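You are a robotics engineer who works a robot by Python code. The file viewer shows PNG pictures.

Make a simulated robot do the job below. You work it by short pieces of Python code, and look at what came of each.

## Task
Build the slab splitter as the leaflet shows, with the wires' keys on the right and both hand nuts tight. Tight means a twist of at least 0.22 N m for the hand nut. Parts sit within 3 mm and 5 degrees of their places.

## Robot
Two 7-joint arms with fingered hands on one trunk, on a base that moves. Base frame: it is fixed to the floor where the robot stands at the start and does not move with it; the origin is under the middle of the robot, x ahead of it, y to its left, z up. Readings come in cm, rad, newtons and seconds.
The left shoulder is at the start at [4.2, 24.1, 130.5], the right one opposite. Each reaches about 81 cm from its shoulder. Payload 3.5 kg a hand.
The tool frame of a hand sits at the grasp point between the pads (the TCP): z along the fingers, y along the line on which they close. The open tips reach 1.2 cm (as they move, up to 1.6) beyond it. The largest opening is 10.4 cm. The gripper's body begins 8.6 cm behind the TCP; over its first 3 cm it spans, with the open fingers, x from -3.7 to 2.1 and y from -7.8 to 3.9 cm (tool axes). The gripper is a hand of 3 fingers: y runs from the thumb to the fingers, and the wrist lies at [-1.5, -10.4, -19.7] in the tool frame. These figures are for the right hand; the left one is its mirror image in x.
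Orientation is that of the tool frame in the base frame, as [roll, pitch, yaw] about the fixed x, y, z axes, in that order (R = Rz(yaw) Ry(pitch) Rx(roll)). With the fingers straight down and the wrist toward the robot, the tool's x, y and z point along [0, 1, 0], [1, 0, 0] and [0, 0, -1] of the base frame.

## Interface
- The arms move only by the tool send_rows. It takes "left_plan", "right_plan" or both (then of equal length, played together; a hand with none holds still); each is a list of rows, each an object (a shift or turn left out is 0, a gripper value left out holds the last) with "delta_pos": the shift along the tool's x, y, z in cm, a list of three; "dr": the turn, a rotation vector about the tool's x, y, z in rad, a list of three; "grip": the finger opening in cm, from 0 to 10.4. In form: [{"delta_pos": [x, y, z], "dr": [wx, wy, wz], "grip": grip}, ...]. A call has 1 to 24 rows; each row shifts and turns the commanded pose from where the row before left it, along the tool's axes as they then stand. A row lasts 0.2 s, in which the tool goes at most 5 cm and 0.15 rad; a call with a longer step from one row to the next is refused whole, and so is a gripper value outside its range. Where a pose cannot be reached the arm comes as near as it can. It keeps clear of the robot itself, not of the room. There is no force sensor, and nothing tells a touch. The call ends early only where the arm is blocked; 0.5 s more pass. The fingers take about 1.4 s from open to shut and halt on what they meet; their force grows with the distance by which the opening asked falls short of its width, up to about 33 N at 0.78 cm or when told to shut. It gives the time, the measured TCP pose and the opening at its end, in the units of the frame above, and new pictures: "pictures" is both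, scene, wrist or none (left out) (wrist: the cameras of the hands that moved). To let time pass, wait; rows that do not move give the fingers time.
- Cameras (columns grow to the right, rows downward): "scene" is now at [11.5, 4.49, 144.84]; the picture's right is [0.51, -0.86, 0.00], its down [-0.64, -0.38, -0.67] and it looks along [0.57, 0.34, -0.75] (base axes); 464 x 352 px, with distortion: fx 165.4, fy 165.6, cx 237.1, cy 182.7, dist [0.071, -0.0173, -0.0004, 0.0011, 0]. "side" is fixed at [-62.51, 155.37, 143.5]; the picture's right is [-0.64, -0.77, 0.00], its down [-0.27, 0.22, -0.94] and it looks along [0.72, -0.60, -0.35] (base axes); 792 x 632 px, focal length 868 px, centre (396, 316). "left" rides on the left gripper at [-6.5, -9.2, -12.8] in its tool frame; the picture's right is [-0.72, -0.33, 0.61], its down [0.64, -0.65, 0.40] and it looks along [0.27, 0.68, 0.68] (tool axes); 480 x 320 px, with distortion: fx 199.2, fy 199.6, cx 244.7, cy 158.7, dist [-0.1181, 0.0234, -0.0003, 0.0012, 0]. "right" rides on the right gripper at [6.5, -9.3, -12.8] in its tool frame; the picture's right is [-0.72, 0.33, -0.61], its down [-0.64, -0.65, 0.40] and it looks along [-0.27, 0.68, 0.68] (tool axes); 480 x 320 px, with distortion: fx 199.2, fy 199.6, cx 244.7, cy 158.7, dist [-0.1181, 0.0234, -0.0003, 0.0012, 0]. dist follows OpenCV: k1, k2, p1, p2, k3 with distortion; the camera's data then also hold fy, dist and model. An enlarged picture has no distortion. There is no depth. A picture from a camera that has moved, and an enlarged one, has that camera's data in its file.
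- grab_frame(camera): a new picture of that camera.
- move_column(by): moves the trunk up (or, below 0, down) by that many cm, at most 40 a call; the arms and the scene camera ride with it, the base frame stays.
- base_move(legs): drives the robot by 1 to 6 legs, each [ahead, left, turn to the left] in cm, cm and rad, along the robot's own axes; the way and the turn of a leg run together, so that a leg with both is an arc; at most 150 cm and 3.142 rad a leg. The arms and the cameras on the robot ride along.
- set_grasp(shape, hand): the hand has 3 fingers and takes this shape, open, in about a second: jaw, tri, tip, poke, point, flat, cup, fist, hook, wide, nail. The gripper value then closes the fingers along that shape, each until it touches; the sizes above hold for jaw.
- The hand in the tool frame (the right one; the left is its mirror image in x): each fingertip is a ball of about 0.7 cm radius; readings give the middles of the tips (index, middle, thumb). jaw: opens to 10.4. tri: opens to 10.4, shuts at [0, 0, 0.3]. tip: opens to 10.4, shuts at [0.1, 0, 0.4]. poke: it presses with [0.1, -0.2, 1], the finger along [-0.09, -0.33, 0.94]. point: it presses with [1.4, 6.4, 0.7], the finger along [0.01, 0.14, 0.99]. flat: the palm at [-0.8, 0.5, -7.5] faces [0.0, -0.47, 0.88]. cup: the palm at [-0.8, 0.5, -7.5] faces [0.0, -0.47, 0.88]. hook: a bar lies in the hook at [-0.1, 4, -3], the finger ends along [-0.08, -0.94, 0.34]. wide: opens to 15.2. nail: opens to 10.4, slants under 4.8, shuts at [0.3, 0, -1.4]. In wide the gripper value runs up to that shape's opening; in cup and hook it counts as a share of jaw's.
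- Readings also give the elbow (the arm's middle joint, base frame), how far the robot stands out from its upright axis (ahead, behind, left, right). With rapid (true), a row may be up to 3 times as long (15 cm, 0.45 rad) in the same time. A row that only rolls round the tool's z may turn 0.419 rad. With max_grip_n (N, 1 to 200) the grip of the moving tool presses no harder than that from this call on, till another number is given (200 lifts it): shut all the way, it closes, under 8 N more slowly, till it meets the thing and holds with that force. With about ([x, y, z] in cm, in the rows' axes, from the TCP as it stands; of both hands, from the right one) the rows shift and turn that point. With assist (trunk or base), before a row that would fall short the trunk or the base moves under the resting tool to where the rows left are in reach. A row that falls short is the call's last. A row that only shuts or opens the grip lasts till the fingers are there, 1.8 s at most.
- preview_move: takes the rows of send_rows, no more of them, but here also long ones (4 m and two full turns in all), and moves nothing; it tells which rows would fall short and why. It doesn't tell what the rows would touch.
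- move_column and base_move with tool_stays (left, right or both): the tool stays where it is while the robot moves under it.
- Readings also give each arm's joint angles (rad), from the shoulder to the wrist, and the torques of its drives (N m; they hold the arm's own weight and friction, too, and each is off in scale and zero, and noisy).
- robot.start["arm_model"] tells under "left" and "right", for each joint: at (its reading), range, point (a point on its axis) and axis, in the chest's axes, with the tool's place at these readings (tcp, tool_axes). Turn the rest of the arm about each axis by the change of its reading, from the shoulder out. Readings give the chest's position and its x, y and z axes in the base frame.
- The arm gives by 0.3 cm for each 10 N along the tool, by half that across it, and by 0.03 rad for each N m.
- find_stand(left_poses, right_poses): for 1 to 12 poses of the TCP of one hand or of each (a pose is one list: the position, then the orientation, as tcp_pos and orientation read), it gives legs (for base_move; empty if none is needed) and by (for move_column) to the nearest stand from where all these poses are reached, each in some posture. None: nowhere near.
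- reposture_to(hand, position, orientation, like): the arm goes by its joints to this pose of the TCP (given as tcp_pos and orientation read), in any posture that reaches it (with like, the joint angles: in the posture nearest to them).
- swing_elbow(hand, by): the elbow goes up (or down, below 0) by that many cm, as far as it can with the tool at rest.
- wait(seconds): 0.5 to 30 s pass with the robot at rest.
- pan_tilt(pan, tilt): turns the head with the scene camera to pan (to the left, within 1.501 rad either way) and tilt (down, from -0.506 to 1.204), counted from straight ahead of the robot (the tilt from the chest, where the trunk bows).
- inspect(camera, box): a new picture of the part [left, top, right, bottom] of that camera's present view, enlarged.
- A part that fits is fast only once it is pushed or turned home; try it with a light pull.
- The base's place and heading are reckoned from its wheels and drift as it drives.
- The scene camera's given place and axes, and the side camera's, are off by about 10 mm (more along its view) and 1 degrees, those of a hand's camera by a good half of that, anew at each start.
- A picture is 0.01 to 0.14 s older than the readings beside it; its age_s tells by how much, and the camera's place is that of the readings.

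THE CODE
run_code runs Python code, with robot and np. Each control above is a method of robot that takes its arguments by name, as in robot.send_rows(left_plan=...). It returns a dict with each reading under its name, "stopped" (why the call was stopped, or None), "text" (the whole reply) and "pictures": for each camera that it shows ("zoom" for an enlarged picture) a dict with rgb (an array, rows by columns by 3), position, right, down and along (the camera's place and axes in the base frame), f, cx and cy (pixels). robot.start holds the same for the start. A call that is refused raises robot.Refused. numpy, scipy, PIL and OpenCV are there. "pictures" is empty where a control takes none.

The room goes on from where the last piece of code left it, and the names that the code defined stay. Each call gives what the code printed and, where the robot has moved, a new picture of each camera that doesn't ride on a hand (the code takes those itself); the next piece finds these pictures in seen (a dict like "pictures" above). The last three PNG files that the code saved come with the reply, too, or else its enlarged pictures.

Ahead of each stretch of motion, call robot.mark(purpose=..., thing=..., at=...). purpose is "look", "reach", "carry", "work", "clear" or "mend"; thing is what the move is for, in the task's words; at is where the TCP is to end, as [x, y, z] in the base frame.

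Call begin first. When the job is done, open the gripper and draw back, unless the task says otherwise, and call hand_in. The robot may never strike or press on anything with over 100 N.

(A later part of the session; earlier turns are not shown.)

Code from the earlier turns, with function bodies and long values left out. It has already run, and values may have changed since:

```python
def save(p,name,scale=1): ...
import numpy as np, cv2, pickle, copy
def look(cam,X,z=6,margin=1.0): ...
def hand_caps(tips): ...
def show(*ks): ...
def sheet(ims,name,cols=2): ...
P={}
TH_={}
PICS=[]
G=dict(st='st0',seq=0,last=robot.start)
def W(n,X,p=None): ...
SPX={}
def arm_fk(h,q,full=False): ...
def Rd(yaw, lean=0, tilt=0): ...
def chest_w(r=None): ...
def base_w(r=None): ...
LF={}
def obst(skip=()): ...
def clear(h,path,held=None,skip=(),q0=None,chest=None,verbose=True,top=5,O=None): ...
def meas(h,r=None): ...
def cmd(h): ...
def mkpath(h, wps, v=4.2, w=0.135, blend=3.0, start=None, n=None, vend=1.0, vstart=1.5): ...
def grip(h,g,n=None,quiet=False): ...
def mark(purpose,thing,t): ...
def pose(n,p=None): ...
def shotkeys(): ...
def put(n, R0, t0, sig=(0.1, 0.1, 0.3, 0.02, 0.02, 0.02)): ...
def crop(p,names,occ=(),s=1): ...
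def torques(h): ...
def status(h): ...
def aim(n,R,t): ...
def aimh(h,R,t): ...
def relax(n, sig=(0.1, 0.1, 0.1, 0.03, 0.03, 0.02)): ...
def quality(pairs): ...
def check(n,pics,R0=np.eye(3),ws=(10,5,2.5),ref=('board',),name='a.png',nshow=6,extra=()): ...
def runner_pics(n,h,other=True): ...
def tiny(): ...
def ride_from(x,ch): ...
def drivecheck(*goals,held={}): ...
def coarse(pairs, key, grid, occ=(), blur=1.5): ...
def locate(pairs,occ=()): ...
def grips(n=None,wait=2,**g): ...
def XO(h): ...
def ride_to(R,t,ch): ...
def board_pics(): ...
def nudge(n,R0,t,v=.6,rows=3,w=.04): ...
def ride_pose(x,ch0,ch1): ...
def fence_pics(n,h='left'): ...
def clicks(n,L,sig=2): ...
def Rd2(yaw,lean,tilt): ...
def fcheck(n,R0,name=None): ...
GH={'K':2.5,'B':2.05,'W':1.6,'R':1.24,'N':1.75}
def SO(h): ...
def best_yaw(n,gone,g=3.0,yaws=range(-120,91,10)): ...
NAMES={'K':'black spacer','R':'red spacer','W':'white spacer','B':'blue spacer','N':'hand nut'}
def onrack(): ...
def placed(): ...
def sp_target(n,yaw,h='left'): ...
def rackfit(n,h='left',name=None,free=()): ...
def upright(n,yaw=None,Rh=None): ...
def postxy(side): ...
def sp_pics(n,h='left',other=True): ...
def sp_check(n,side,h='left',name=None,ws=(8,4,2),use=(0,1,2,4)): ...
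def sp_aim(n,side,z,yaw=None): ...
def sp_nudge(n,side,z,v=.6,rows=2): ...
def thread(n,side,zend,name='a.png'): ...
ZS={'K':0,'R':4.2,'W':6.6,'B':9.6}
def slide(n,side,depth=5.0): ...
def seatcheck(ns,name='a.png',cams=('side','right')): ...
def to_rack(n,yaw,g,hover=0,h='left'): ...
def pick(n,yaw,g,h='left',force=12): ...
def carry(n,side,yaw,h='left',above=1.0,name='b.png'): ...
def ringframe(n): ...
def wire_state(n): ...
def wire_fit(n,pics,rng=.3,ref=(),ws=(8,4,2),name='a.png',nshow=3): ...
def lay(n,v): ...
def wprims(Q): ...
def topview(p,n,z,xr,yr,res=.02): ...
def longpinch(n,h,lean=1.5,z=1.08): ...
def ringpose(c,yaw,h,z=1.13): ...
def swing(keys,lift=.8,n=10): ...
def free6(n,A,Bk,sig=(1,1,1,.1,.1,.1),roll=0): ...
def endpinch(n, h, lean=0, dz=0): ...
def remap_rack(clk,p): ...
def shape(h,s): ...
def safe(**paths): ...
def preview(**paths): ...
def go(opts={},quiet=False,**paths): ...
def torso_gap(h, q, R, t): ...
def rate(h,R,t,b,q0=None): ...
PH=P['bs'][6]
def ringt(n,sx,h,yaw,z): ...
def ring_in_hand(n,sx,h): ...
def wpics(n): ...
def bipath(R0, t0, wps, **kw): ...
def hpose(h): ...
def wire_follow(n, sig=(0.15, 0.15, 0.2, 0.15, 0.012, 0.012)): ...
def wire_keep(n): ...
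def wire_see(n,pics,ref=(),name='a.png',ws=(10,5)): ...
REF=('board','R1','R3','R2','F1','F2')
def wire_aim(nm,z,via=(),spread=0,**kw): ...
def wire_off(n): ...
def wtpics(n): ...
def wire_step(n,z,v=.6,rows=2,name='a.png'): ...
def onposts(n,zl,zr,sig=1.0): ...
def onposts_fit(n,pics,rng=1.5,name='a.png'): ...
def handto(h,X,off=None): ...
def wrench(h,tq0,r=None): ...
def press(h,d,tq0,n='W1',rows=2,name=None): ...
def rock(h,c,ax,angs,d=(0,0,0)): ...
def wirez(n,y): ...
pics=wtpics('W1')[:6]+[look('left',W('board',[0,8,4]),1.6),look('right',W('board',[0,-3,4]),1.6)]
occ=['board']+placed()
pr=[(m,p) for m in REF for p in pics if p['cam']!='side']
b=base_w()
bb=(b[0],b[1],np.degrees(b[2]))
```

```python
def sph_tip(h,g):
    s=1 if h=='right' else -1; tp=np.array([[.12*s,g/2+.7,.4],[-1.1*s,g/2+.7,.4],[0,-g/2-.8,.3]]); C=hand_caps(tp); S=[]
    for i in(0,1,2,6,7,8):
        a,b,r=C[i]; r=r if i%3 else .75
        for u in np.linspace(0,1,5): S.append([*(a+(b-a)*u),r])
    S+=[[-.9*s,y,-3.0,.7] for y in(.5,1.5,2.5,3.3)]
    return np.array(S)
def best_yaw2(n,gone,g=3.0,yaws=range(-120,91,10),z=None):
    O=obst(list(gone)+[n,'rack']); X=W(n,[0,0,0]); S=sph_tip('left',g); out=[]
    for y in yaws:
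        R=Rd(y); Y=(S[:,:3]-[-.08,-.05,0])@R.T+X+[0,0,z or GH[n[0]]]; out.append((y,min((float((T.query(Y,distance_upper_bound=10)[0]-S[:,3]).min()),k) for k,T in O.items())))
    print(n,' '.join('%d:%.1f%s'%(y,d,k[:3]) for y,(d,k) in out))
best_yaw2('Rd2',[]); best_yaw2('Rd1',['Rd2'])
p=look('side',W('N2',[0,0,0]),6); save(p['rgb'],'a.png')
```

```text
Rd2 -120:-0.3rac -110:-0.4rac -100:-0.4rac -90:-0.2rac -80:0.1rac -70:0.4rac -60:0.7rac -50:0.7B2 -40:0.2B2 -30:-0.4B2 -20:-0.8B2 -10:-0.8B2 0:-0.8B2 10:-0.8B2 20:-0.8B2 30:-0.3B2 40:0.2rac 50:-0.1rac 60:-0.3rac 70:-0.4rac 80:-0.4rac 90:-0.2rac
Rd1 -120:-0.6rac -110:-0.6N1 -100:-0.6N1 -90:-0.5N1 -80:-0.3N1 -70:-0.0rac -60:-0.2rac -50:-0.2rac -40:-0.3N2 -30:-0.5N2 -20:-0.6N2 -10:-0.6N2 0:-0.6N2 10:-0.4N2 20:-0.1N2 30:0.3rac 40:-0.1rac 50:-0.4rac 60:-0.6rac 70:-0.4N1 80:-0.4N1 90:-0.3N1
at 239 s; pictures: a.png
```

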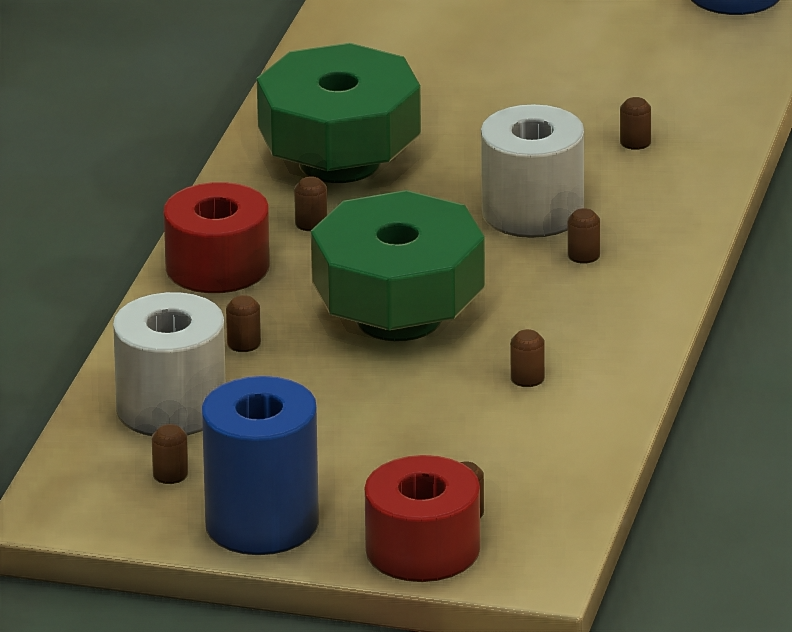

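```python
src9='''
def SO(h):
    s=1 if h=='left' else -1
    return np.array([-.08*s,-.05,0]) if G['last'][h+'_shape']=='tip' else np.array([.25*s,.12,0])
def wrench(h,tq0,r=None):
    r=r or G['last']; q=r[h+'_joint angles']; Rt,tt,p,a=arm_fk(h,q,True); J=np.cross(a,tt-p)/100; d=np.array(r[h+'_joint torques'])-tq0
    F=np.linalg.lstsq(J,d,rcond=None)[0]; return -(chest_w()[0]@F)
'''
exec(src9); open('sp.py','a').write(src9)
Xg=W('Rd2',[0,0,1.24]); mark('reach','red spacer',Xg); shape('left','tip')
Rg,Xg=sp_target('Rd2',-55); t0=cmd('left')[1]
pl=mkpath('left',[(None,t0+[0,0,4.5]),(Rd(-85),[63,62,104],3.0),(Rg,Xg+[0,0,5],3.0),(Rg,Xg+[0,0,2.2],3.0,2)],blend=2.5)
t1=cmd('right')[1]; pr=mkpath('right',[(None,t1+[0,0,7.5]),(Rd(62),[51,-5,108],3.6)],blend=3,n=len(pl))
clear('left',pl,skip=['Rd2']); clear('right',pr)
if safe(left=pl,right=pr):
    go(left=pl,right=pr); print(G['last']['left_fingertips']); rackfit('Rd2',name='a.png')
    pics=[look('side',W('W1',[-11.5,0,0])),look('side',W('W1',[11.5,0,0])),look('scene',W('W1',[-11.5,0,0]),6),look('scene',W('W1',[11.5,0,0]),6),look('right',W('W1',[11.5,0,0]),6),look('right',W('W1',[-11.5,0,0]),6)]; onposts_fit('W1',pics,.3,name='b.png')
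```

```text
shape left tip 9.28 [[-0.09, 5.62, 0.3], [0.93, -0.42, -4.77], [-0.14, -5.75, 0.28]] None
left rows 17 ik err 0.00 limit (0.32, 6) q [ 0.84  0.92 -0.85  0.86  1.86 -1.12 -1.4 ] elbow [ 35.  80. 118.] | [('B2', -0.2, 'middle', 16), ('rackpegs', 1.6, 'index', 16), ('rack', 2.3, 'index', 16), ('board', 2.4, 'middle', 3), ('Wh2', 2.7, 'middle', 16)]
right rows 17 ik err 0.00 limit (0.21, 4) q [ 1.29  1.69 -1.37  2.    2.06 -0.99 -0.94] elbow [ 20. -21. 132.] | [('board', 3.0, 'thumb', 3), ('board', 4.8, 'palm', 0), ('W1', 7.2, 'thumb', 0), ('K1', 8.3, 'thumb', 0)]
  left t=247.1 at [65.19 78.76 90.33] off [-0.15  0.21  0.09] [-0.006  0.004 -0.001] open 2.95 q [ 1.01  0.97 -1.25  0.82  2.16 -1.03 -1.48]
  right t=247.1 at [ 51.05  -5.05 108.01] off [ 0.05 -0.05  0.01] [ 0.001 -0.003 -0.002] open 3.65 q [ 1.61  1.68 -1.66  2.    2.03 -1.03 -0.92]
[[-0.06, 2.17, 0.42], [0.93, -0.42, -4.77], [0.01, -2.23, 0.39]]
  fit Rd2/le 64:0.35 Rd2/si 38:0.20
  fit W1/si 25:0.76 W1/si 21:0.65 W1/sc 91:0.35 W1/sc 91:0.30 W1/ri 72:0.37 W1/ri 66:0.24
   W1 left z 3.20 right z 3.19 [-0.004 -0.027  0.016  0.007]
at 247 s; pictures: scene, side, a.png, b.png
```

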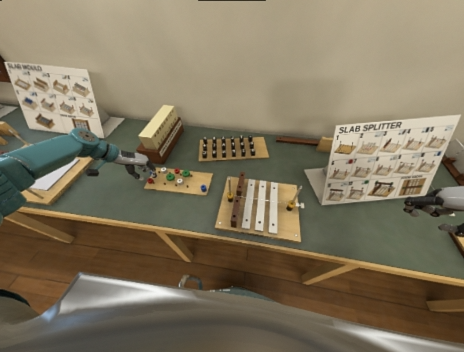

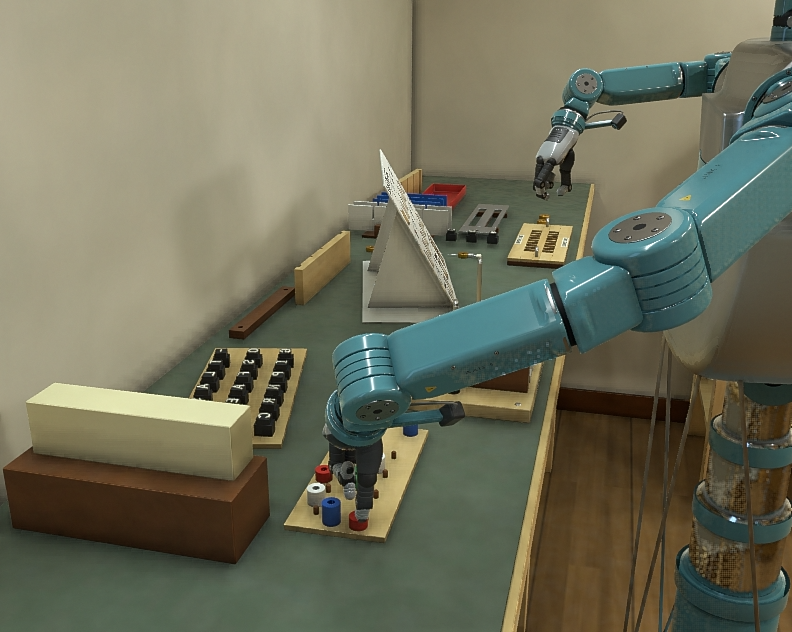

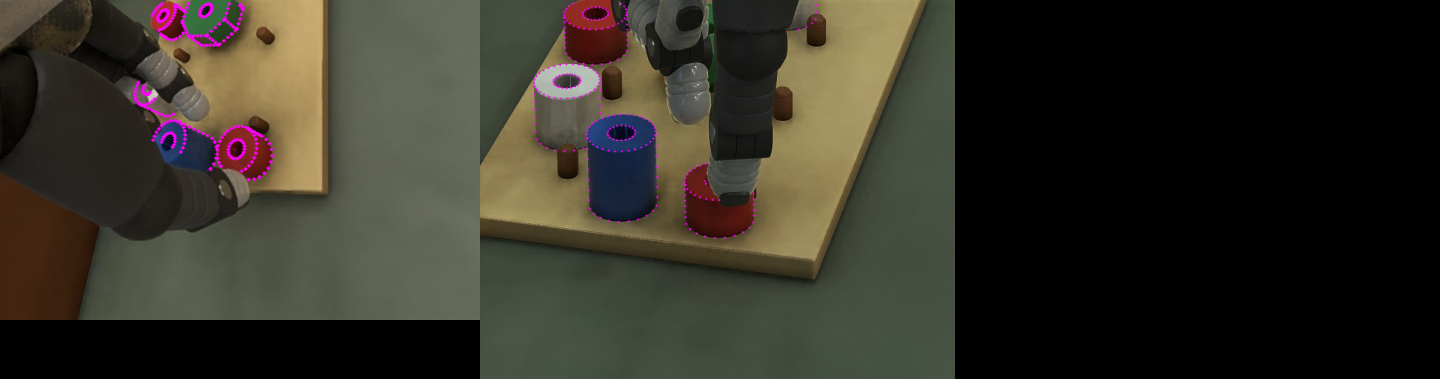

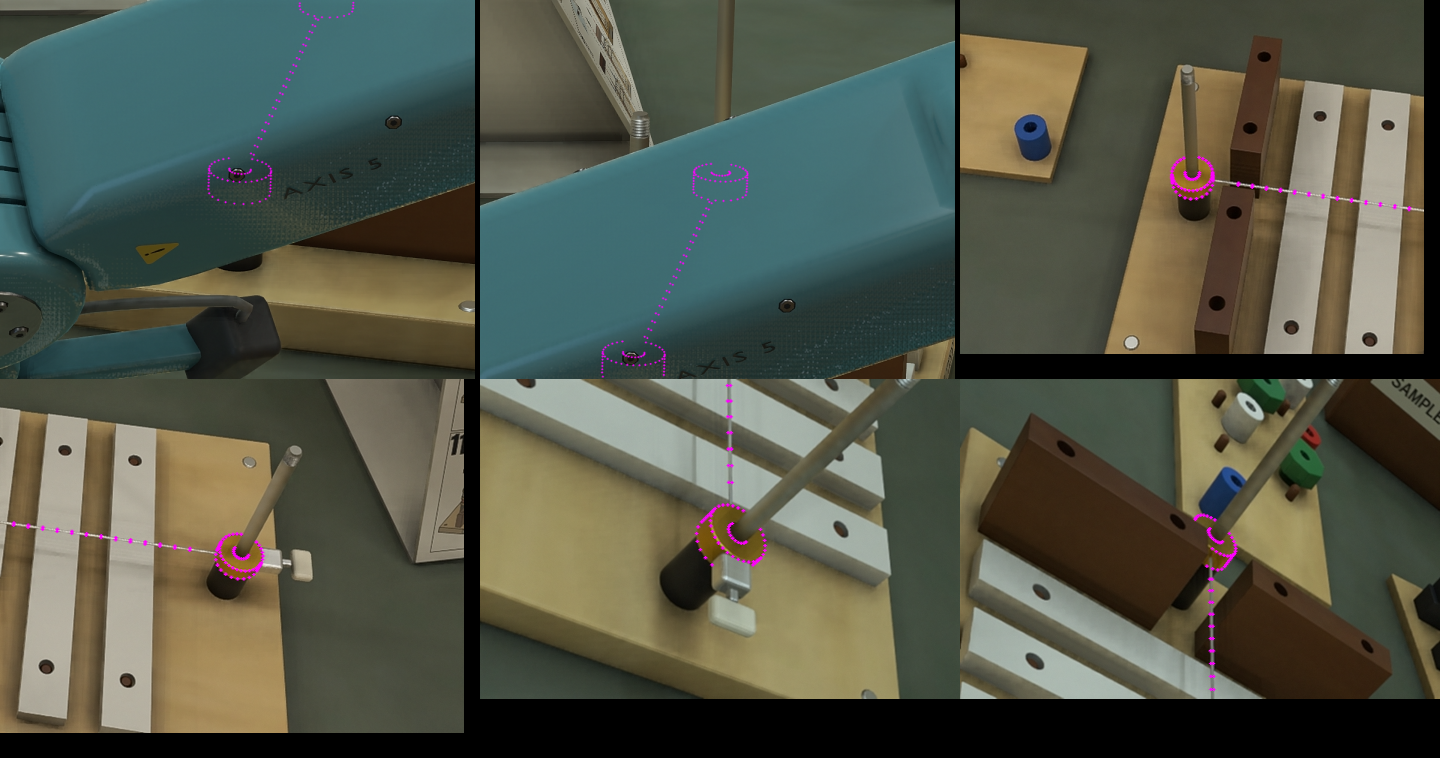

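```python
pick('Rd2',-55,3.0,force=8)
if 1.2<G['last']['left_opening']<2.3: print(carry('Rd2',-1,-40))
```

```text
left t=248.2 at [65.27 78.37 88.14] off [0.03 0.05 0.15] [ 0.002 -0.    -0.004] open 2.95 q [ 1.    0.94 -1.3   0.78  2.21 -0.98 -1.53]
  grip left 1.9 [[-0.06, 1.55, 0.4], [0.94, -0.39, -5.15], [-0.02, -1.39, 0.34]] None
left rows 19 ik err 0.00 limit (0.4, 2) q [ 1.35 -0.   -1.46  1.54  0.81 -1.23  0.86] elbow [ 49.  55. 123.] | [('B2', -0.0, 'middle', 0), ('rackpegs', 0.6, 'HELD', 0), ('rackpegs', 0.7, 'index', 0), ('B2', 1.1, 'HELD', 0), ('board', 1.3, 'HELD', 18)]
  left t=253.7 at [ 60.77  19.31 105.37] off [-0.21 -0.02  0.14] [-0.002 -0.003 -0.001] open 1.91 q [ 1.46  0.   -1.57  1.55  0.89 -1.16  0.94]
  fit Rd2/le 50:0.19 Rd2/si 52:0.24 Rd2/ri 53:0.23 Rd2/le 50:0.22 board/le 56:0.08 board/ri 59:0.15 board/le 80:0.09
  Rd2 off the post [ 0.05 -0.29 16.01] tilt [ 1.  -0.6] k [-0.095  0.307 -0.142  0.023 -0.006  0.   ] sd [0.01  0.015 0.019]
True
at 254 s; pictures: scene, side, b.png
```

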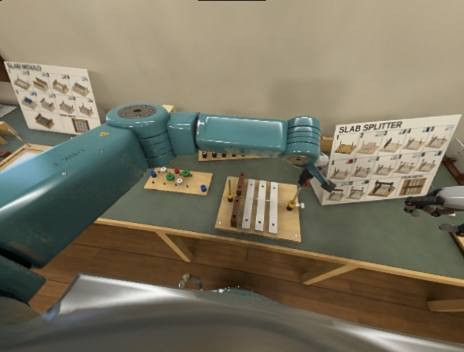

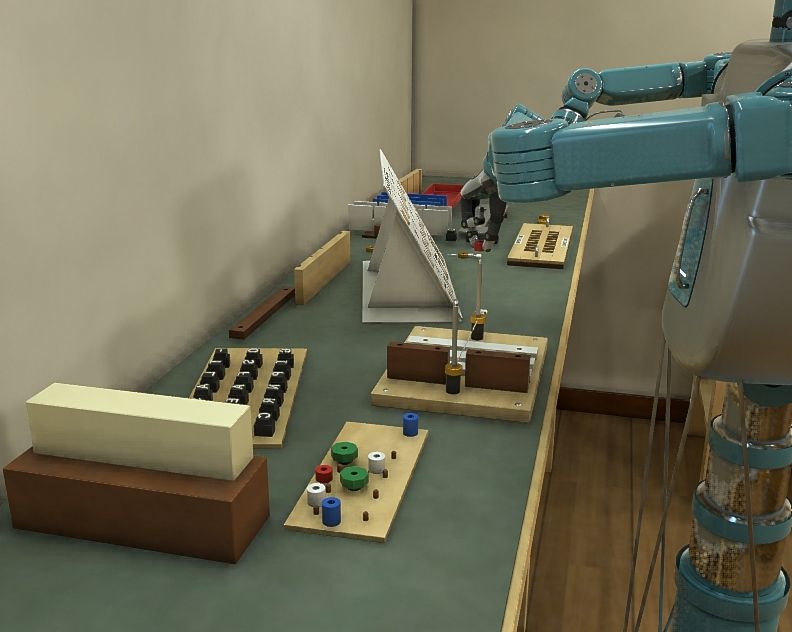

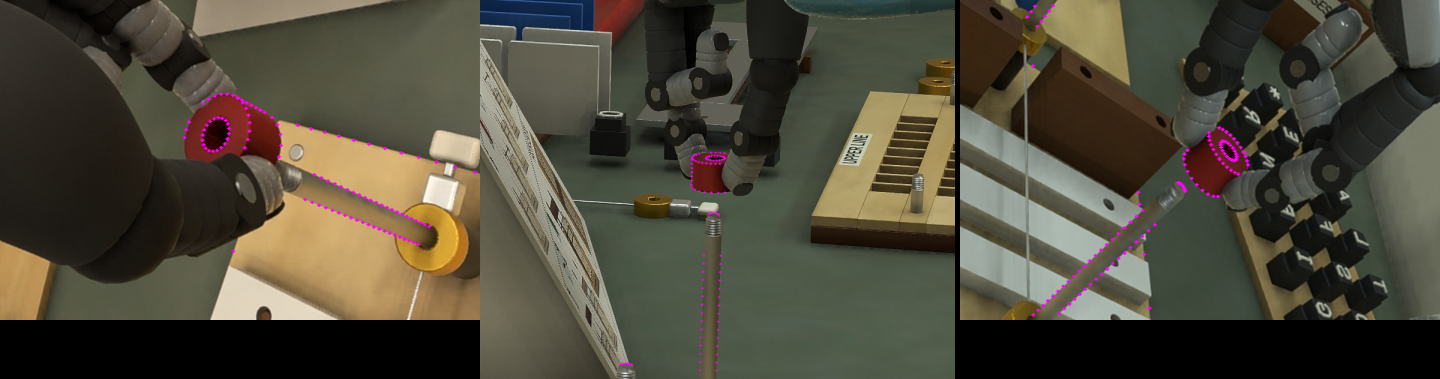

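```python
src10='''
def slide(n,side,depth=5.0,name='b.png'):
    h=TH_[n]['hand']; z=max(PH-depth-GH[n[0]],ZS[n[0]]+.05); Rh,th=aim(n,*sp_aim(n,side,z)); mark('work',NAMES[n[0]],th); tq=torques(h)
    go(**{h:mkpath(h,[(cmd(h)[0],th)],v=1.5 if depth>3 else .8,vstart=.7)}); print('  force',wrench(h,tq).round(1))
    t=meas(h)[1]-cmd(h)[1]
    if t[2]>.5: print('held up'); return False
    grip(h,3.0); put(n,np.eye(3),postxy(side)+[ZS[n[0]]],(.08,.08,.5,.01,.01,0))
    sheet([crop(look(c,W('board',postxy(side)+[9]),z),[n]) for c,z in(('side',6),('right',2.5),('scene',5))],name,3); return True
'''
exec(src10); open('sp.py','a').write(src10)
if thread('Rd2',-1,PH-3.2): slide('Rd2',-1,2.0)
```

```text
fit Rd2/le 50:0.22 Rd2/si 52:0.15 Rd2/ri 53:0.35 Rd2/le 50:0.17 board/le 54:0.10 board/ri 49:0.21 board/le 85:0.10
  Rd2 off the post [-0.02  0.11 14.9 ] tilt [ 0.5 -0. ] k [-0.008 -0.005 -0.012  0.001 -0.002  0.   ] sd [0.009 0.014 0.018]
  fit Rd2/le 50:0.24 Rd2/si 52:0.24 Rd2/ri 53:0.41 Rd2/le 50:0.18 board/le 53:0.10 board/ri 46:0.20 board/le 84:0.12
  Rd2 off the post [ 0.01 -0.01 14.25] tilt [-0.1 -0.5] k [ 0.002 -0.001 -0.002  0.004  0.005  0.   ] sd [0.009 0.015 0.018]
  left t=256.4 at [ 60.62  19.72 100.89] off [-0.29  0.17  0.12] [ 0.001  0.003 -0.002] open 1.95 q [ 1.37  0.02 -1.62  1.54  0.77 -1.09  0.97]
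  force [ 1.6 -1.1 -0.6]
  grip left 3.03 [[0.02, 2.15, 0.39], [0.92, -0.37, -5.02], [0.03, -2.14, 0.34]] None
at 258 s; pictures: scene, side, a.png, b.png
```

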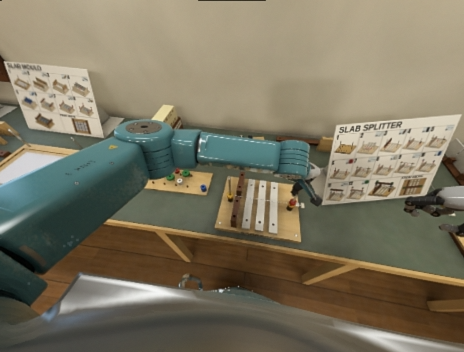

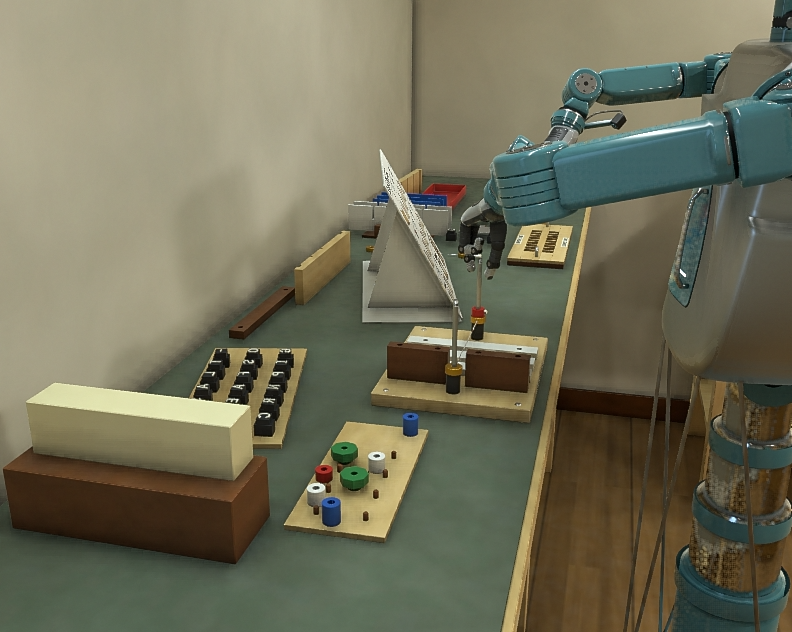

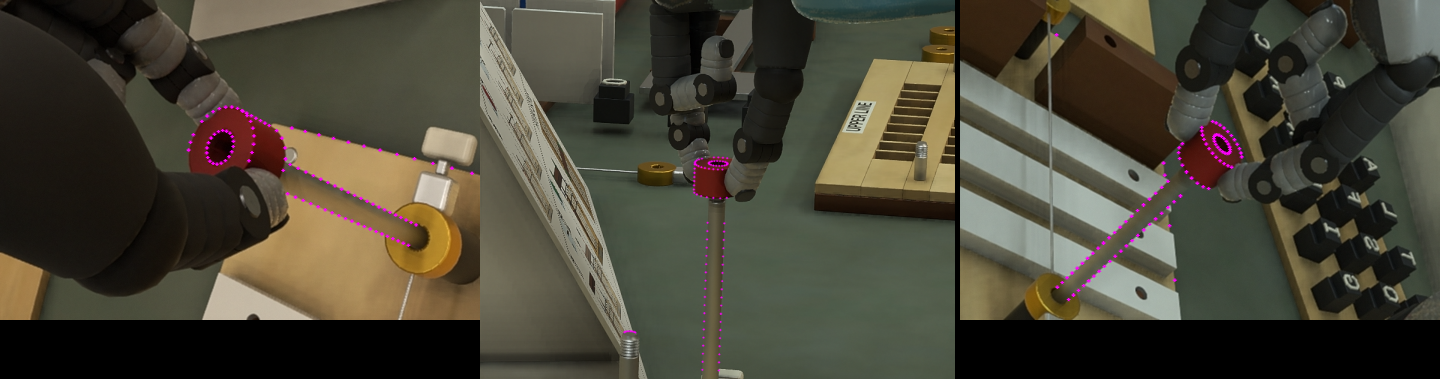

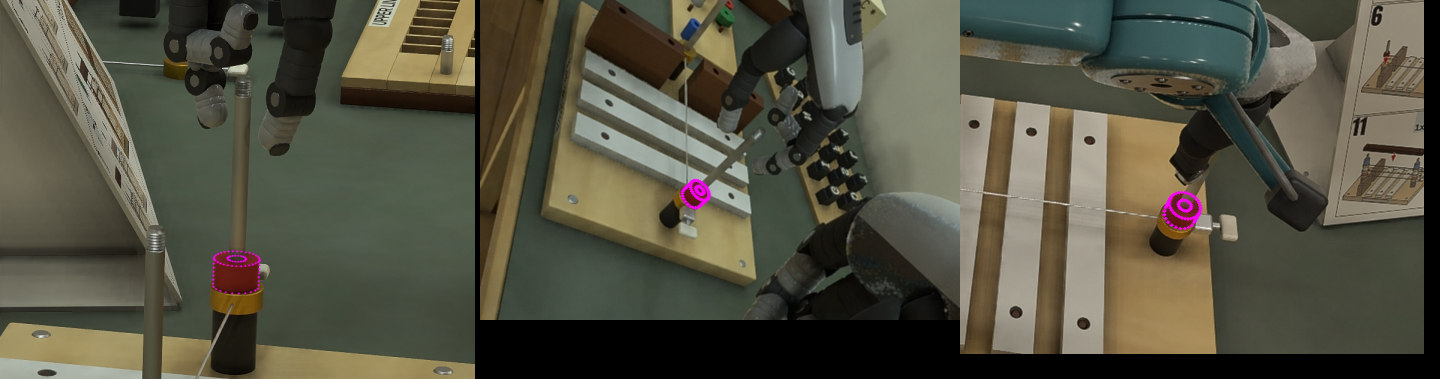

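```python
best_yaw2('Rd1',[],2.7,range(15,46,5))
if to_rack('Rd1',29,2.7,hover=2.2):
    rackfit('Rd1',name='a.png',free=[TH_['Rd1'].get('k','Rd1')]); print(pose('Rd1')[1]); seatcheck(['Rd2'],'b.png',cams=('scene','right'))
```

```text
Rd1 15:-0.2N2 20:-0.1N2 25:0.2N2 30:0.4rac 35:0.2rac 40:0.0rac 45:-0.2rac
left rows 21 ik err 0.00 limit (0.42, 2) q [ 1.02  0.82 -1.32  1.39  0.55 -1.05  1.32] elbow [ 39.  78. 118.] | [('board', 1.1, 'index', 0), ('N2', 1.1, 'thumb', 20), ('rackpegs', 1.7, 'thumb', 20), ('N1', 1.7, 'thumb', 20), ('rack', 2.3, 'middle', 20)]
  left t=262.5 at [72.25 69.61 90.23] off [-0.19  0.03 -0.01] [ 0.003  0.004 -0.003] open 2.47 q [ 1.17  0.84 -1.56  1.39  0.62 -0.99  1.42]
  fit Rd1/le 61:0.16 Rd1/si 76:0.58
[72.421 69.5   86.795]
  fit Rd2/sc 63:0.33 Rd2/ri 63:0.31
   Rd2 [  0.018 -11.504   4.196]
at 263 s; pictures: scene, side, a.png, b.png
```

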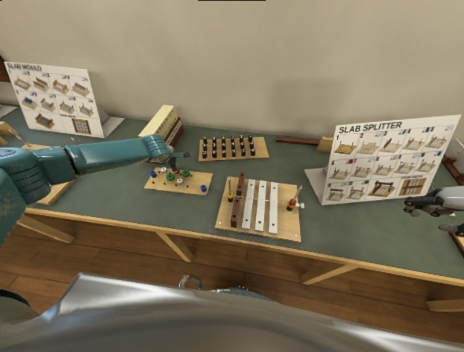

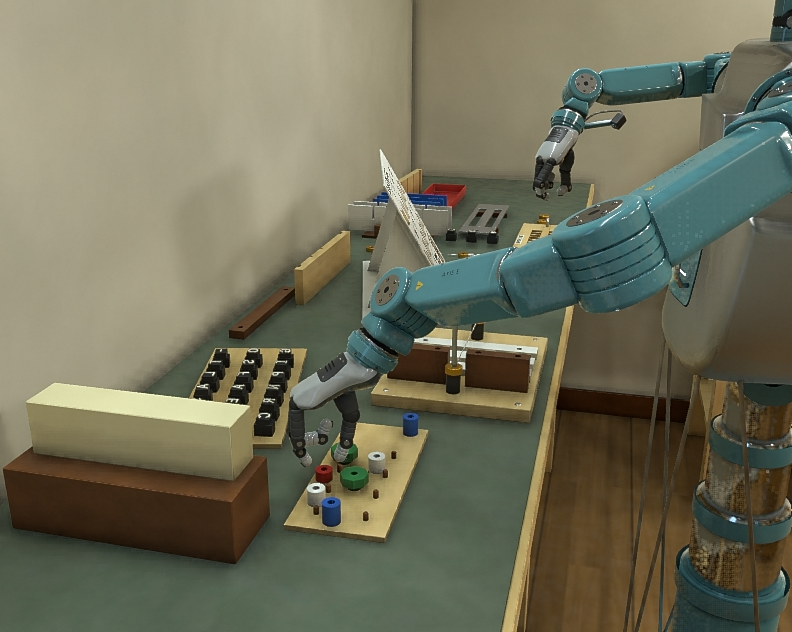

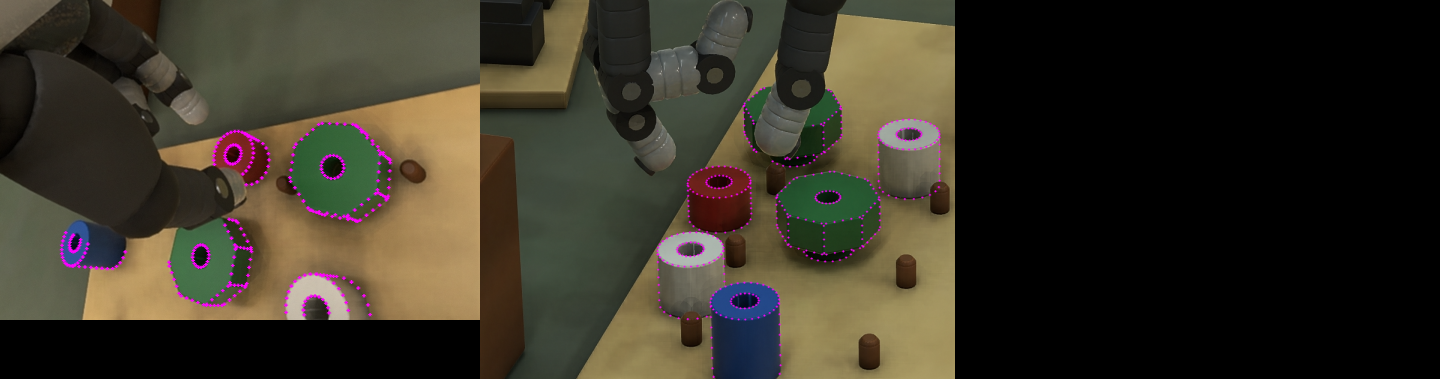

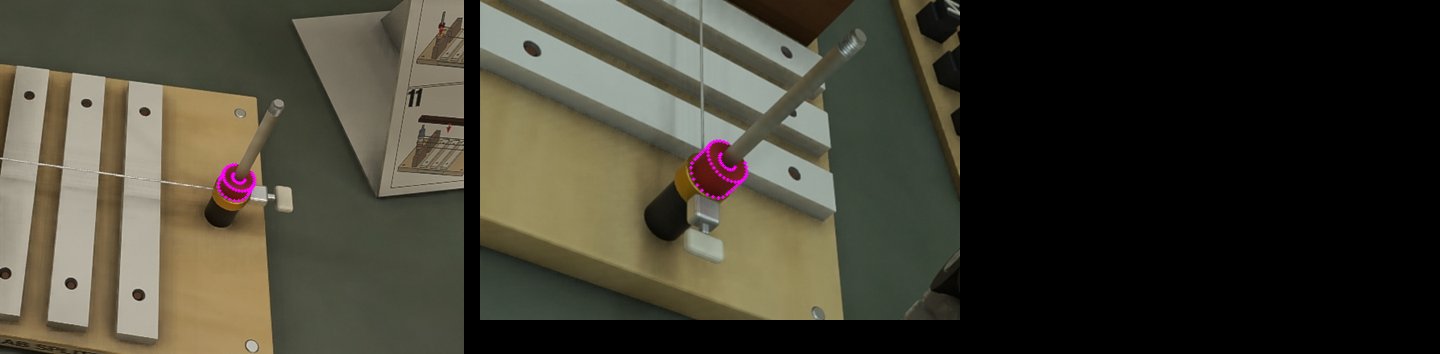

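```python
print(G['last']['left_fingertips'])
pick('Rd1',29,2.7,force=8)
if 1.2<G['last']['left_opening']<2.3: print(carry('Rd1',1,-20))
```

```text
[[-0.03, 2.16, 0.38], [0.88, -0.47, -4.68], [0.03, -2.14, 0.34]]
  left t=263.3 at [72.12 69.49 87.99] off [-0.29  0.02 -0.07] [-0.002  0.006 -0.007] open 2.47 q [ 1.12  0.81 -1.55  1.34  0.59 -0.94  1.44]
  grip left 1.64 [[-0.02, 1.4, 0.41], [0.87, -0.31, -5.27], [0.04, -1.64, 0.34]] None
left rows 13 ik err 0.00 limit (0.38, 4) q [ 1.3   0.69 -1.41  2.12  0.77 -1.33  1.08] elbow [ 44.  75. 123.] | [('board', 1.1, 'index', 12), ('board', 1.3, 'HELD', 12), ('N2', 1.4, 'thumb', 0), ('rackpegs', 1.5, 'thumb', 0), ('rack', 1.6, 'HELD', 0)]
  left t=267.6 at [ 60.7   42.86 105.04] off [-0.01  0.13 -0.07] [ 0.003  0.001 -0.002] open 1.64 q [ 1.43  0.7  -1.56  2.12  0.8  -1.25  1.15]
  fit Rd1/le 53:0.24 Rd1/si 57:0.22 Rd1/ri 55:0.26 Rd1/le 53:0.16 board/le 57:0.15 board/ri 50:0.11 board/le 81:0.15
  Rd1 off the post [-0.19  0.33 15.73] tilt [ 1.  -0.9] k [ 0.125 -0.313 -0.018  0.019  0.004  0.   ] sd [0.009 0.012 0.015]
True
at 268 s; pictures: scene, side, b.png
```

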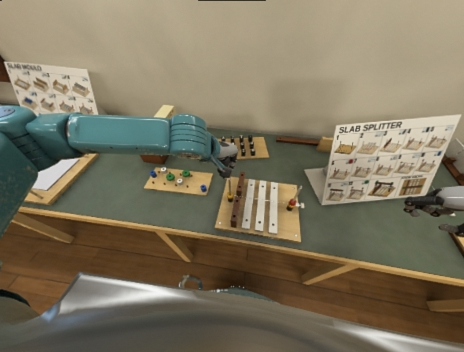

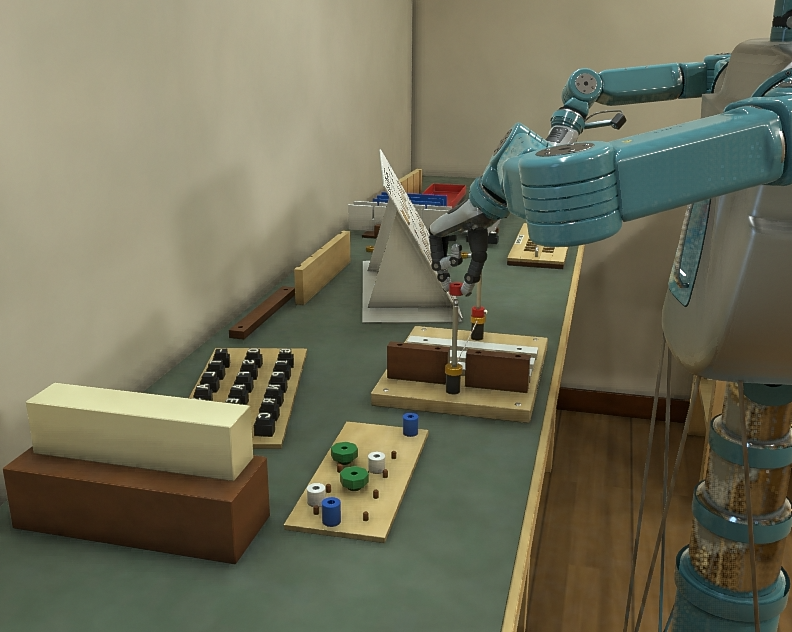

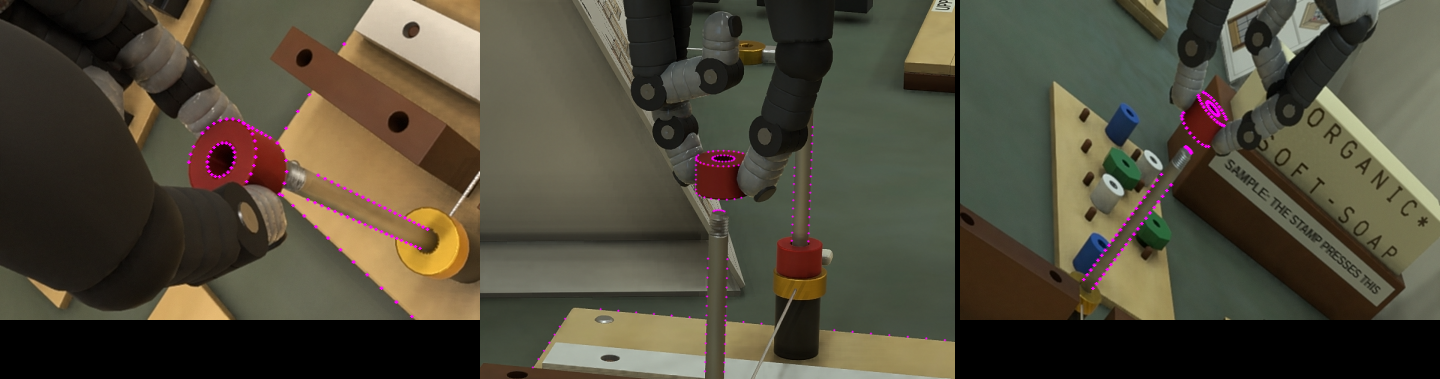

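```python
if thread('Rd1',1,PH-3.2): slide('Rd1',1,2.0)
```

```text
fit Rd1/le 50:0.25 Rd1/si 57:0.17 Rd1/ri 54:0.24 Rd1/le 50:0.16 board/le 54:0.15 board/ri 42:0.12 board/le 79:0.15
  Rd1 off the post [-0.08 -0.03 15.  ] tilt [-0.1  0.5] k [-0.04  -0.009  0.003 -0.004 -0.007 -0.   ] sd [0.008 0.012 0.015]
  fit Rd1/le 51:0.24 Rd1/si 57:0.20 Rd1/ri 53:0.35 Rd1/le 51:0.13 board/le 54:0.16 board/ri 42:0.11 board/le 77:0.20
  Rd1 off the post [ 0.02  0.04 14.29] tilt [-0.  0.] k [-0.005 -0.006 -0.007  0.001 -0.     0.   ] sd [0.008 0.012 0.014]
  left t=270.4 at [ 60.72  42.44 100.88] off [-0.22  0.05  0.07] [ 0.003 -0.001 -0.002] open 1.65 q [ 1.33  0.69 -1.59  2.08  0.66 -1.19  1.18]
  force [ 3.1 -2.3 -2.5]
  grip left 2.91 [[0.07, 2.17, 0.42], [0.79, -0.44, -4.85], [-0.01, -2.24, 0.3]] None
at 272 s; pictures: scene, side, a.png, b.png
```

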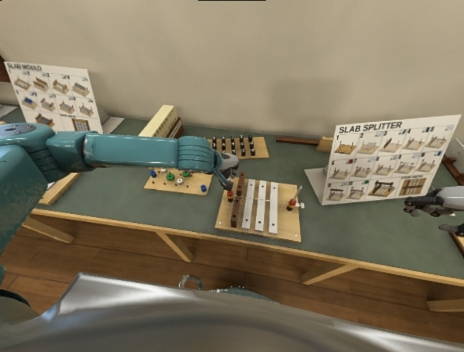

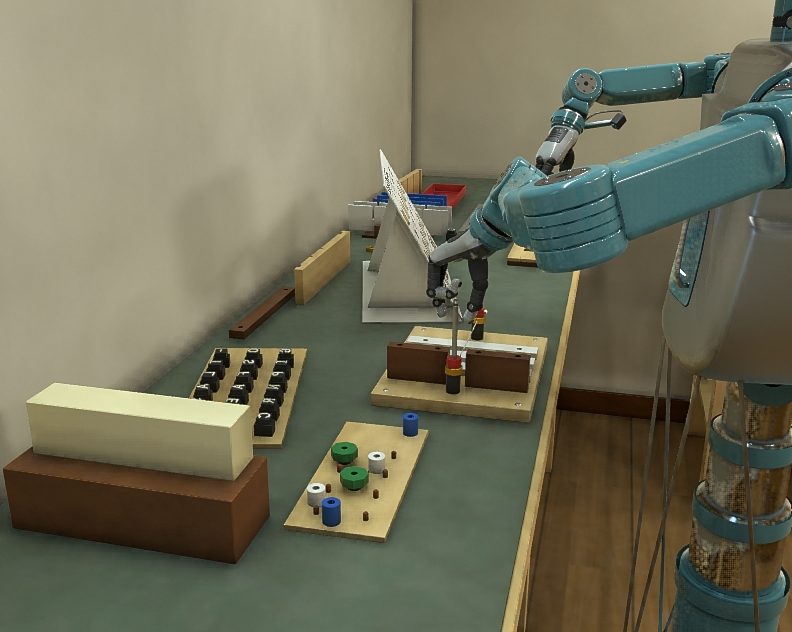

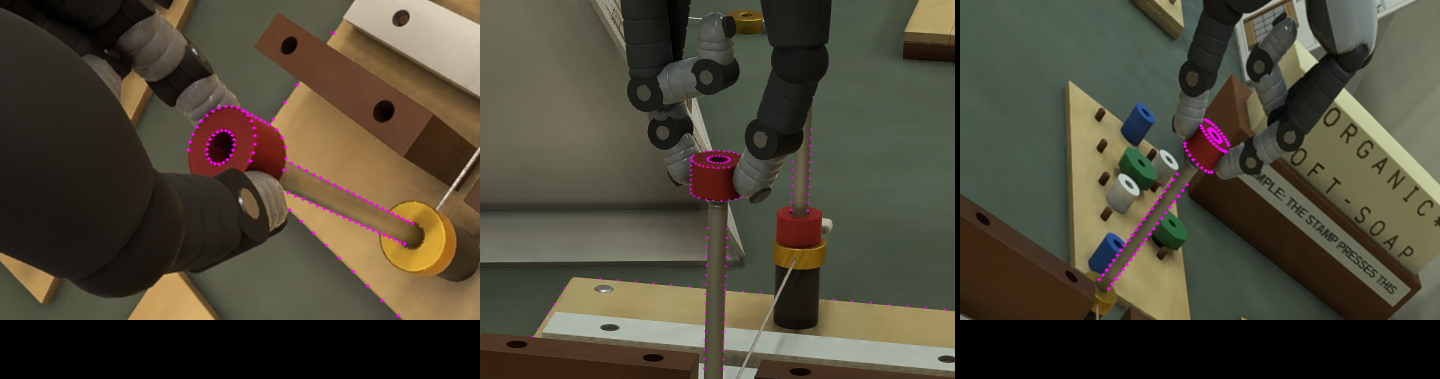

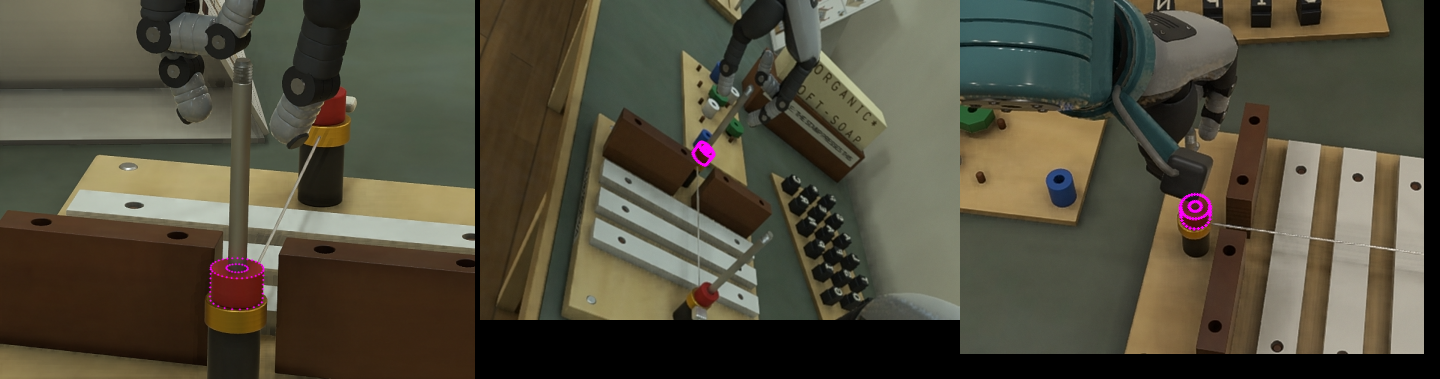

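```python
print(P['W2'],P['W3'],LF)
for n in('W2','W3'): wire_state(n)
import PIL.ImageDraw
def topmap(a0=40,a1=110,l0=-80,l1=20,s=10,extra=[],skip=()):
    im=np.full((int((a1-a0)*s),int((l1-l0)*s),3),255,np.uint8)
    def px(X): X=np.atleast_2d(X); return np.c_[(l1-X[:,1])*s,(a1-X[:,0])*s].astype(int)
    for a in range(int(a0/10+1)*10,int(a1),10): cv2.line(im,tuple(px([a,l0])[0].tolist()),tuple(px([a,l1])[0].tolist()),(220,220,220)); cv2.putText(im,str(a),(2,int((a1-a)*s)),0,.4,(0,0,0))
    for l in range(int(l0/10)*10,int(l1),10): cv2.line(im,tuple(px([a0,l])[0].tolist()),tuple(px([a1,l])[0].tolist()),(220,220,220)); cv2.putText(im,str(l),(int((l1-l)*s),12),0,.4,(0,0,0))
    for a in(46,108.6): cv2.line(im,tuple(px([a,l0])[0].tolist()),tuple(px([a,l1])[0].tolist()),(0,0,0))
    for k,T in obst(skip).items():
        X=T.data; X=X[np.argsort(-X[:,2])]
        for u,z in zip(px(X),X[:,2]): cv2.circle(im,tuple(u.tolist()),1,(200,0,0) if z<88.5 else (120,120,220) if z<96 else (190,230,190),-1)
    for X,c in extra:
        for u in px(X): cv2.circle(im,tuple(u.tolist()),1,c,-1)
    return im
save(topmap(),'a.png')
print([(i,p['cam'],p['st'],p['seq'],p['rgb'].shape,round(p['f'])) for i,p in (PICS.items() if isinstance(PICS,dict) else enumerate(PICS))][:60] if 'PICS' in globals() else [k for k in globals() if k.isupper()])
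```

```text
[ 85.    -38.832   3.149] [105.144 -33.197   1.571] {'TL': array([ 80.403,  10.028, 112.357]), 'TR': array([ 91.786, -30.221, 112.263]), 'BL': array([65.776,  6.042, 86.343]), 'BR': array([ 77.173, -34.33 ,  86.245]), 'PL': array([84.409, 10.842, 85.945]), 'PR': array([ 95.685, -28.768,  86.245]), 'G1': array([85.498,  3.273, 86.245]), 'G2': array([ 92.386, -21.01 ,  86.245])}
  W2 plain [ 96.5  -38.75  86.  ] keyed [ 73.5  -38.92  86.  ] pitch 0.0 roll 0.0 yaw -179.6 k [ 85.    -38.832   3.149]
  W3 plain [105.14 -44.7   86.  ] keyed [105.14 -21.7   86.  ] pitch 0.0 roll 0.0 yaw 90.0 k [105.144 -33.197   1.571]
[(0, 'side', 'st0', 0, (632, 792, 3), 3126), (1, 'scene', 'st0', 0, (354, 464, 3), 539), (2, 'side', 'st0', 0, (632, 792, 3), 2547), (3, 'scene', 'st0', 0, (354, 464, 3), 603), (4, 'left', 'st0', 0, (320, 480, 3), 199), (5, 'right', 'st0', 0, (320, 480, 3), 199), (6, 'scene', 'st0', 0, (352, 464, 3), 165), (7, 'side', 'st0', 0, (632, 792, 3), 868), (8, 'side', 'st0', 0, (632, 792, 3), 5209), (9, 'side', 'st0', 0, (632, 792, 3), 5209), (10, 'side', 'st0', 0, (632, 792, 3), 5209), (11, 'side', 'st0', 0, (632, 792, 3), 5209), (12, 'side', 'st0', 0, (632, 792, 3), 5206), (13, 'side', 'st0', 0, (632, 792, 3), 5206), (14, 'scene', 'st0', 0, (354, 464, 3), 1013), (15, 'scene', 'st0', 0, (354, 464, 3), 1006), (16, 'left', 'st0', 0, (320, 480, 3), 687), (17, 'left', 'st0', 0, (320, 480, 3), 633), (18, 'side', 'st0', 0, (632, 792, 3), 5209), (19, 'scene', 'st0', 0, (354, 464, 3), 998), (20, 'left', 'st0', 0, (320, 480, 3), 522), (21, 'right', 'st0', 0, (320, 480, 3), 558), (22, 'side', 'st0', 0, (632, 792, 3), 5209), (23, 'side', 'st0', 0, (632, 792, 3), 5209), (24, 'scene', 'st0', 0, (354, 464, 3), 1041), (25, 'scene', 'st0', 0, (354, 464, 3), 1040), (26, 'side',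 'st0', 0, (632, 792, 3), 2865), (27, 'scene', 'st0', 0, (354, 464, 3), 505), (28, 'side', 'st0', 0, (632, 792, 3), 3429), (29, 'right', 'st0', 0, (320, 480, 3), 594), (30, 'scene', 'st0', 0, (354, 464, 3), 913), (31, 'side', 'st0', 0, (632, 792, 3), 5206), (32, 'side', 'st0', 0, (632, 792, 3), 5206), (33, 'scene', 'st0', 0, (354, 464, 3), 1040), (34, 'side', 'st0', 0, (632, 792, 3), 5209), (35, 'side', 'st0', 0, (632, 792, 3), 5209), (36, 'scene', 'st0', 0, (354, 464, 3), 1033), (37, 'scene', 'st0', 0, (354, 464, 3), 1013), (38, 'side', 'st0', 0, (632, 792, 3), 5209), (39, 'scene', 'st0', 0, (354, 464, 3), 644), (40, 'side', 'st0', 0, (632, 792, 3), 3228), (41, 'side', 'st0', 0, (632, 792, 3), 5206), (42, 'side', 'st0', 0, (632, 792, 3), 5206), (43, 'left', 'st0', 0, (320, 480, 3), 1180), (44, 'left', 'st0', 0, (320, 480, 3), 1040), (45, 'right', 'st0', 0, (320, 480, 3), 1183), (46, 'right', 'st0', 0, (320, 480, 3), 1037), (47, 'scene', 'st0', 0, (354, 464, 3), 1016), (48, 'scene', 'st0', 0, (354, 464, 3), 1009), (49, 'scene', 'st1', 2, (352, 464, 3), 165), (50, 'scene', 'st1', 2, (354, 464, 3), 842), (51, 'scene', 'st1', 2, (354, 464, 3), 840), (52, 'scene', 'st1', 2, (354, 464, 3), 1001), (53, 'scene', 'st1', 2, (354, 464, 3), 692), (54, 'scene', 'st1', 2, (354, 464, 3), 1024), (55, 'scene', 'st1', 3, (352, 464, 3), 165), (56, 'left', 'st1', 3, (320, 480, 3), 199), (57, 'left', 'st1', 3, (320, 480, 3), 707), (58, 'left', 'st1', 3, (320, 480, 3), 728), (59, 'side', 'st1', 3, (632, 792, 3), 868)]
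at 272 s; pictures: a.png
```

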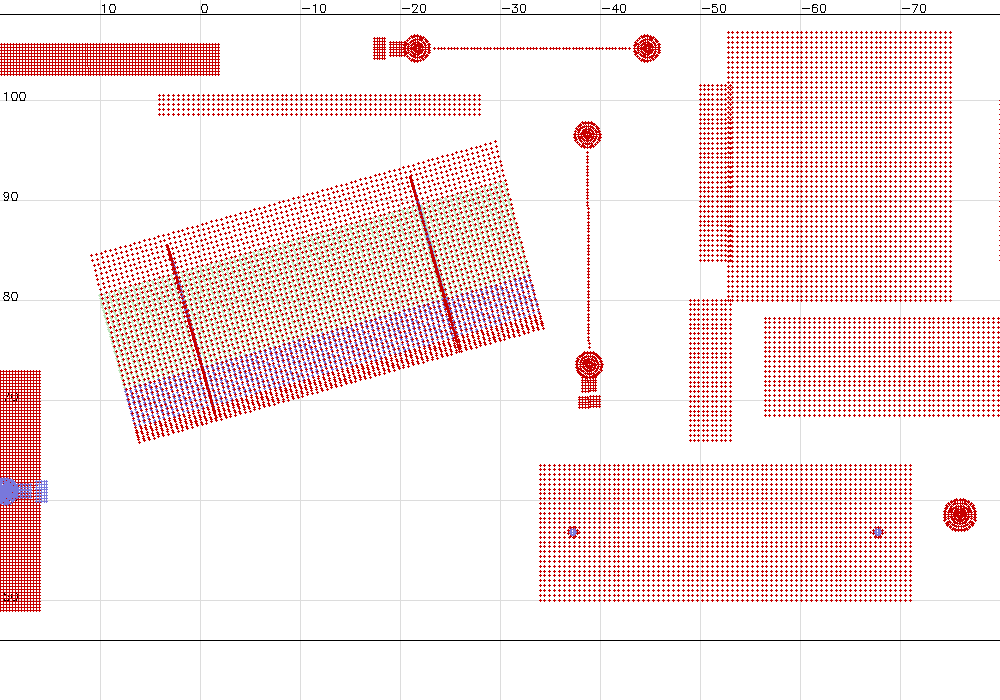

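```python
QN={'left':np.array([1.33,.69,-1.59,2.0,.66,-1.19,1.18]),'right':np.array([1.41,.66,-1.71,2.0,.7,-1.5,1.5])}
K0=W('W2',[11.5,0,-.7]); K1_=np.array([50.5,-30,86.]); P1_=K1_+23*np.array([np.cos(np.radians(72)),np.sin(np.radians(72)),0])
def rr(h,y,c,b):
    q,e,m,j,g,el=rate(h,Rd(y),c,b); return '%d:%s'%(y,'X%.0f'%e if e>.3 else 'm%.2f(j%d)g%.0f'%(m,j,g))
for b in [(24,-10,0),(24,-20,0),(24,-30,0),(24,-10,-20),(24,-20,-20),(24,-30,-20),(24,-20,20),(20,-20,0),(16,-20,0)]:
    print(b,'K0',rr('right',-65,K0,b),rr('right',65,K0,b),'| K1',rr('right',7,K1_,b),rr('right',137,K1_,b),'| P1',rr('left',-43,P1_,b))
for b in[(16,33,0),(20,33,0),(14,31,0)]:
    for z in(PH+2,PH-4): print(b,z,rr('right',25,W('board',[0,-11.5,z]),b),rr('right',155,W('board',[0,-11.5,z]),b),rr('left',-25,W('board',[0,11.5,z]),b))
```

```text
(24, -10, 0) K0 -65:m0.43(j6)g23 65:m0.87(j5)g26 | K1 7:m0.16(j4)g3 137:m0.67(j4)g13 | P1 -43:m0.52(j4)g8
(24, -20, 0) K0 -65:m0.32(j6)g19 65:m0.10(j3)g25 | K1 7:m0.24(j4)g-0 137:m0.05(j3)g11 | P1 -43:m0.41(j4)g8
(24, -30, 0) K0 -65:m0.28(j6)g14 65:m0.80(j3)g23 | K1 7:m0.31(j6)g-1 137:m0.04(j3)g11 | P1 -43:m0.42(j4)g13
(24, -10, -20) K0 -65:m0.47(j2)g15 65:X0 | K1 7:m0.34(j4)g6 137:m0.74(j6)g15 | P1 -43:m0.29(j4)g5
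(24, -20, -20) K0 -65:m0.21(j2)g11 65:m0.48(j2)g16 | K1 7:m0.42(j4)g2 137:m0.62(j2)g12 | P1 -43:m0.21(j4)g6
(24, -30, -20) K0 -65:X23 65:m0.31(j2)g13 | K1 7:m0.49(j2)g-1 137:m0.35(j2)g9 | P1 -43:m0.26(j4)g12
(24, -20, 20) K0 -65:m0.25(j6)g23 65:m0.02(j3)g27 | K1 7:m0.11(j4)g-2 137:X9 | P1 -43:m0.69(j4)g11
(20, -20, 0) K0 -65:m0.41(j6)g18 65:m1.00(j2)g23 | K1 7:m0.32(j4)g4 137:m0.13(j3)g15 | P1 -43:m0.53(j4)g12
(16, -20, 0) K0 -65:m0.53(j2)g17 65:m0.66(j4)g21 | K1 7:m0.41(j4)g8 137:m0.88(j3)g19 | P1 -43:m0.67(j4)g16
(16, 33, 0) 16.73500530225064 25:m0.36(j4)g18 155:m0.28(j6)g23 -25:m0.40(j4)g18
(16, 33, 0) 10.735005302250642 25:m0.43(j4)g18 155:m0.34(j6)g22 -25:m0.46(j4)g18
(20, 33, 0) 16.73500530225064 25:m0.20(j4)g14 155:m0.36(j6)g24 -25:m0.24(j4)g14
(20, 33, 0) 10.735005302250642 25:m0.28(j4)g14 155:m0.43(j6)g24 -25:m0.31(j4)g14
(14, 31, 0) 16.73500530225064 25:m0.46(j4)g20 155:m0.24(j6)g22 -25:m0.46(j4)g20
(14, 31, 0) 10.735005302250642 25:m0.52(j4)g20 155:m0.29(j6)g21 -25:m0.52(j4)g20
at 272 s; pictures: none, as the robot has not moved
```

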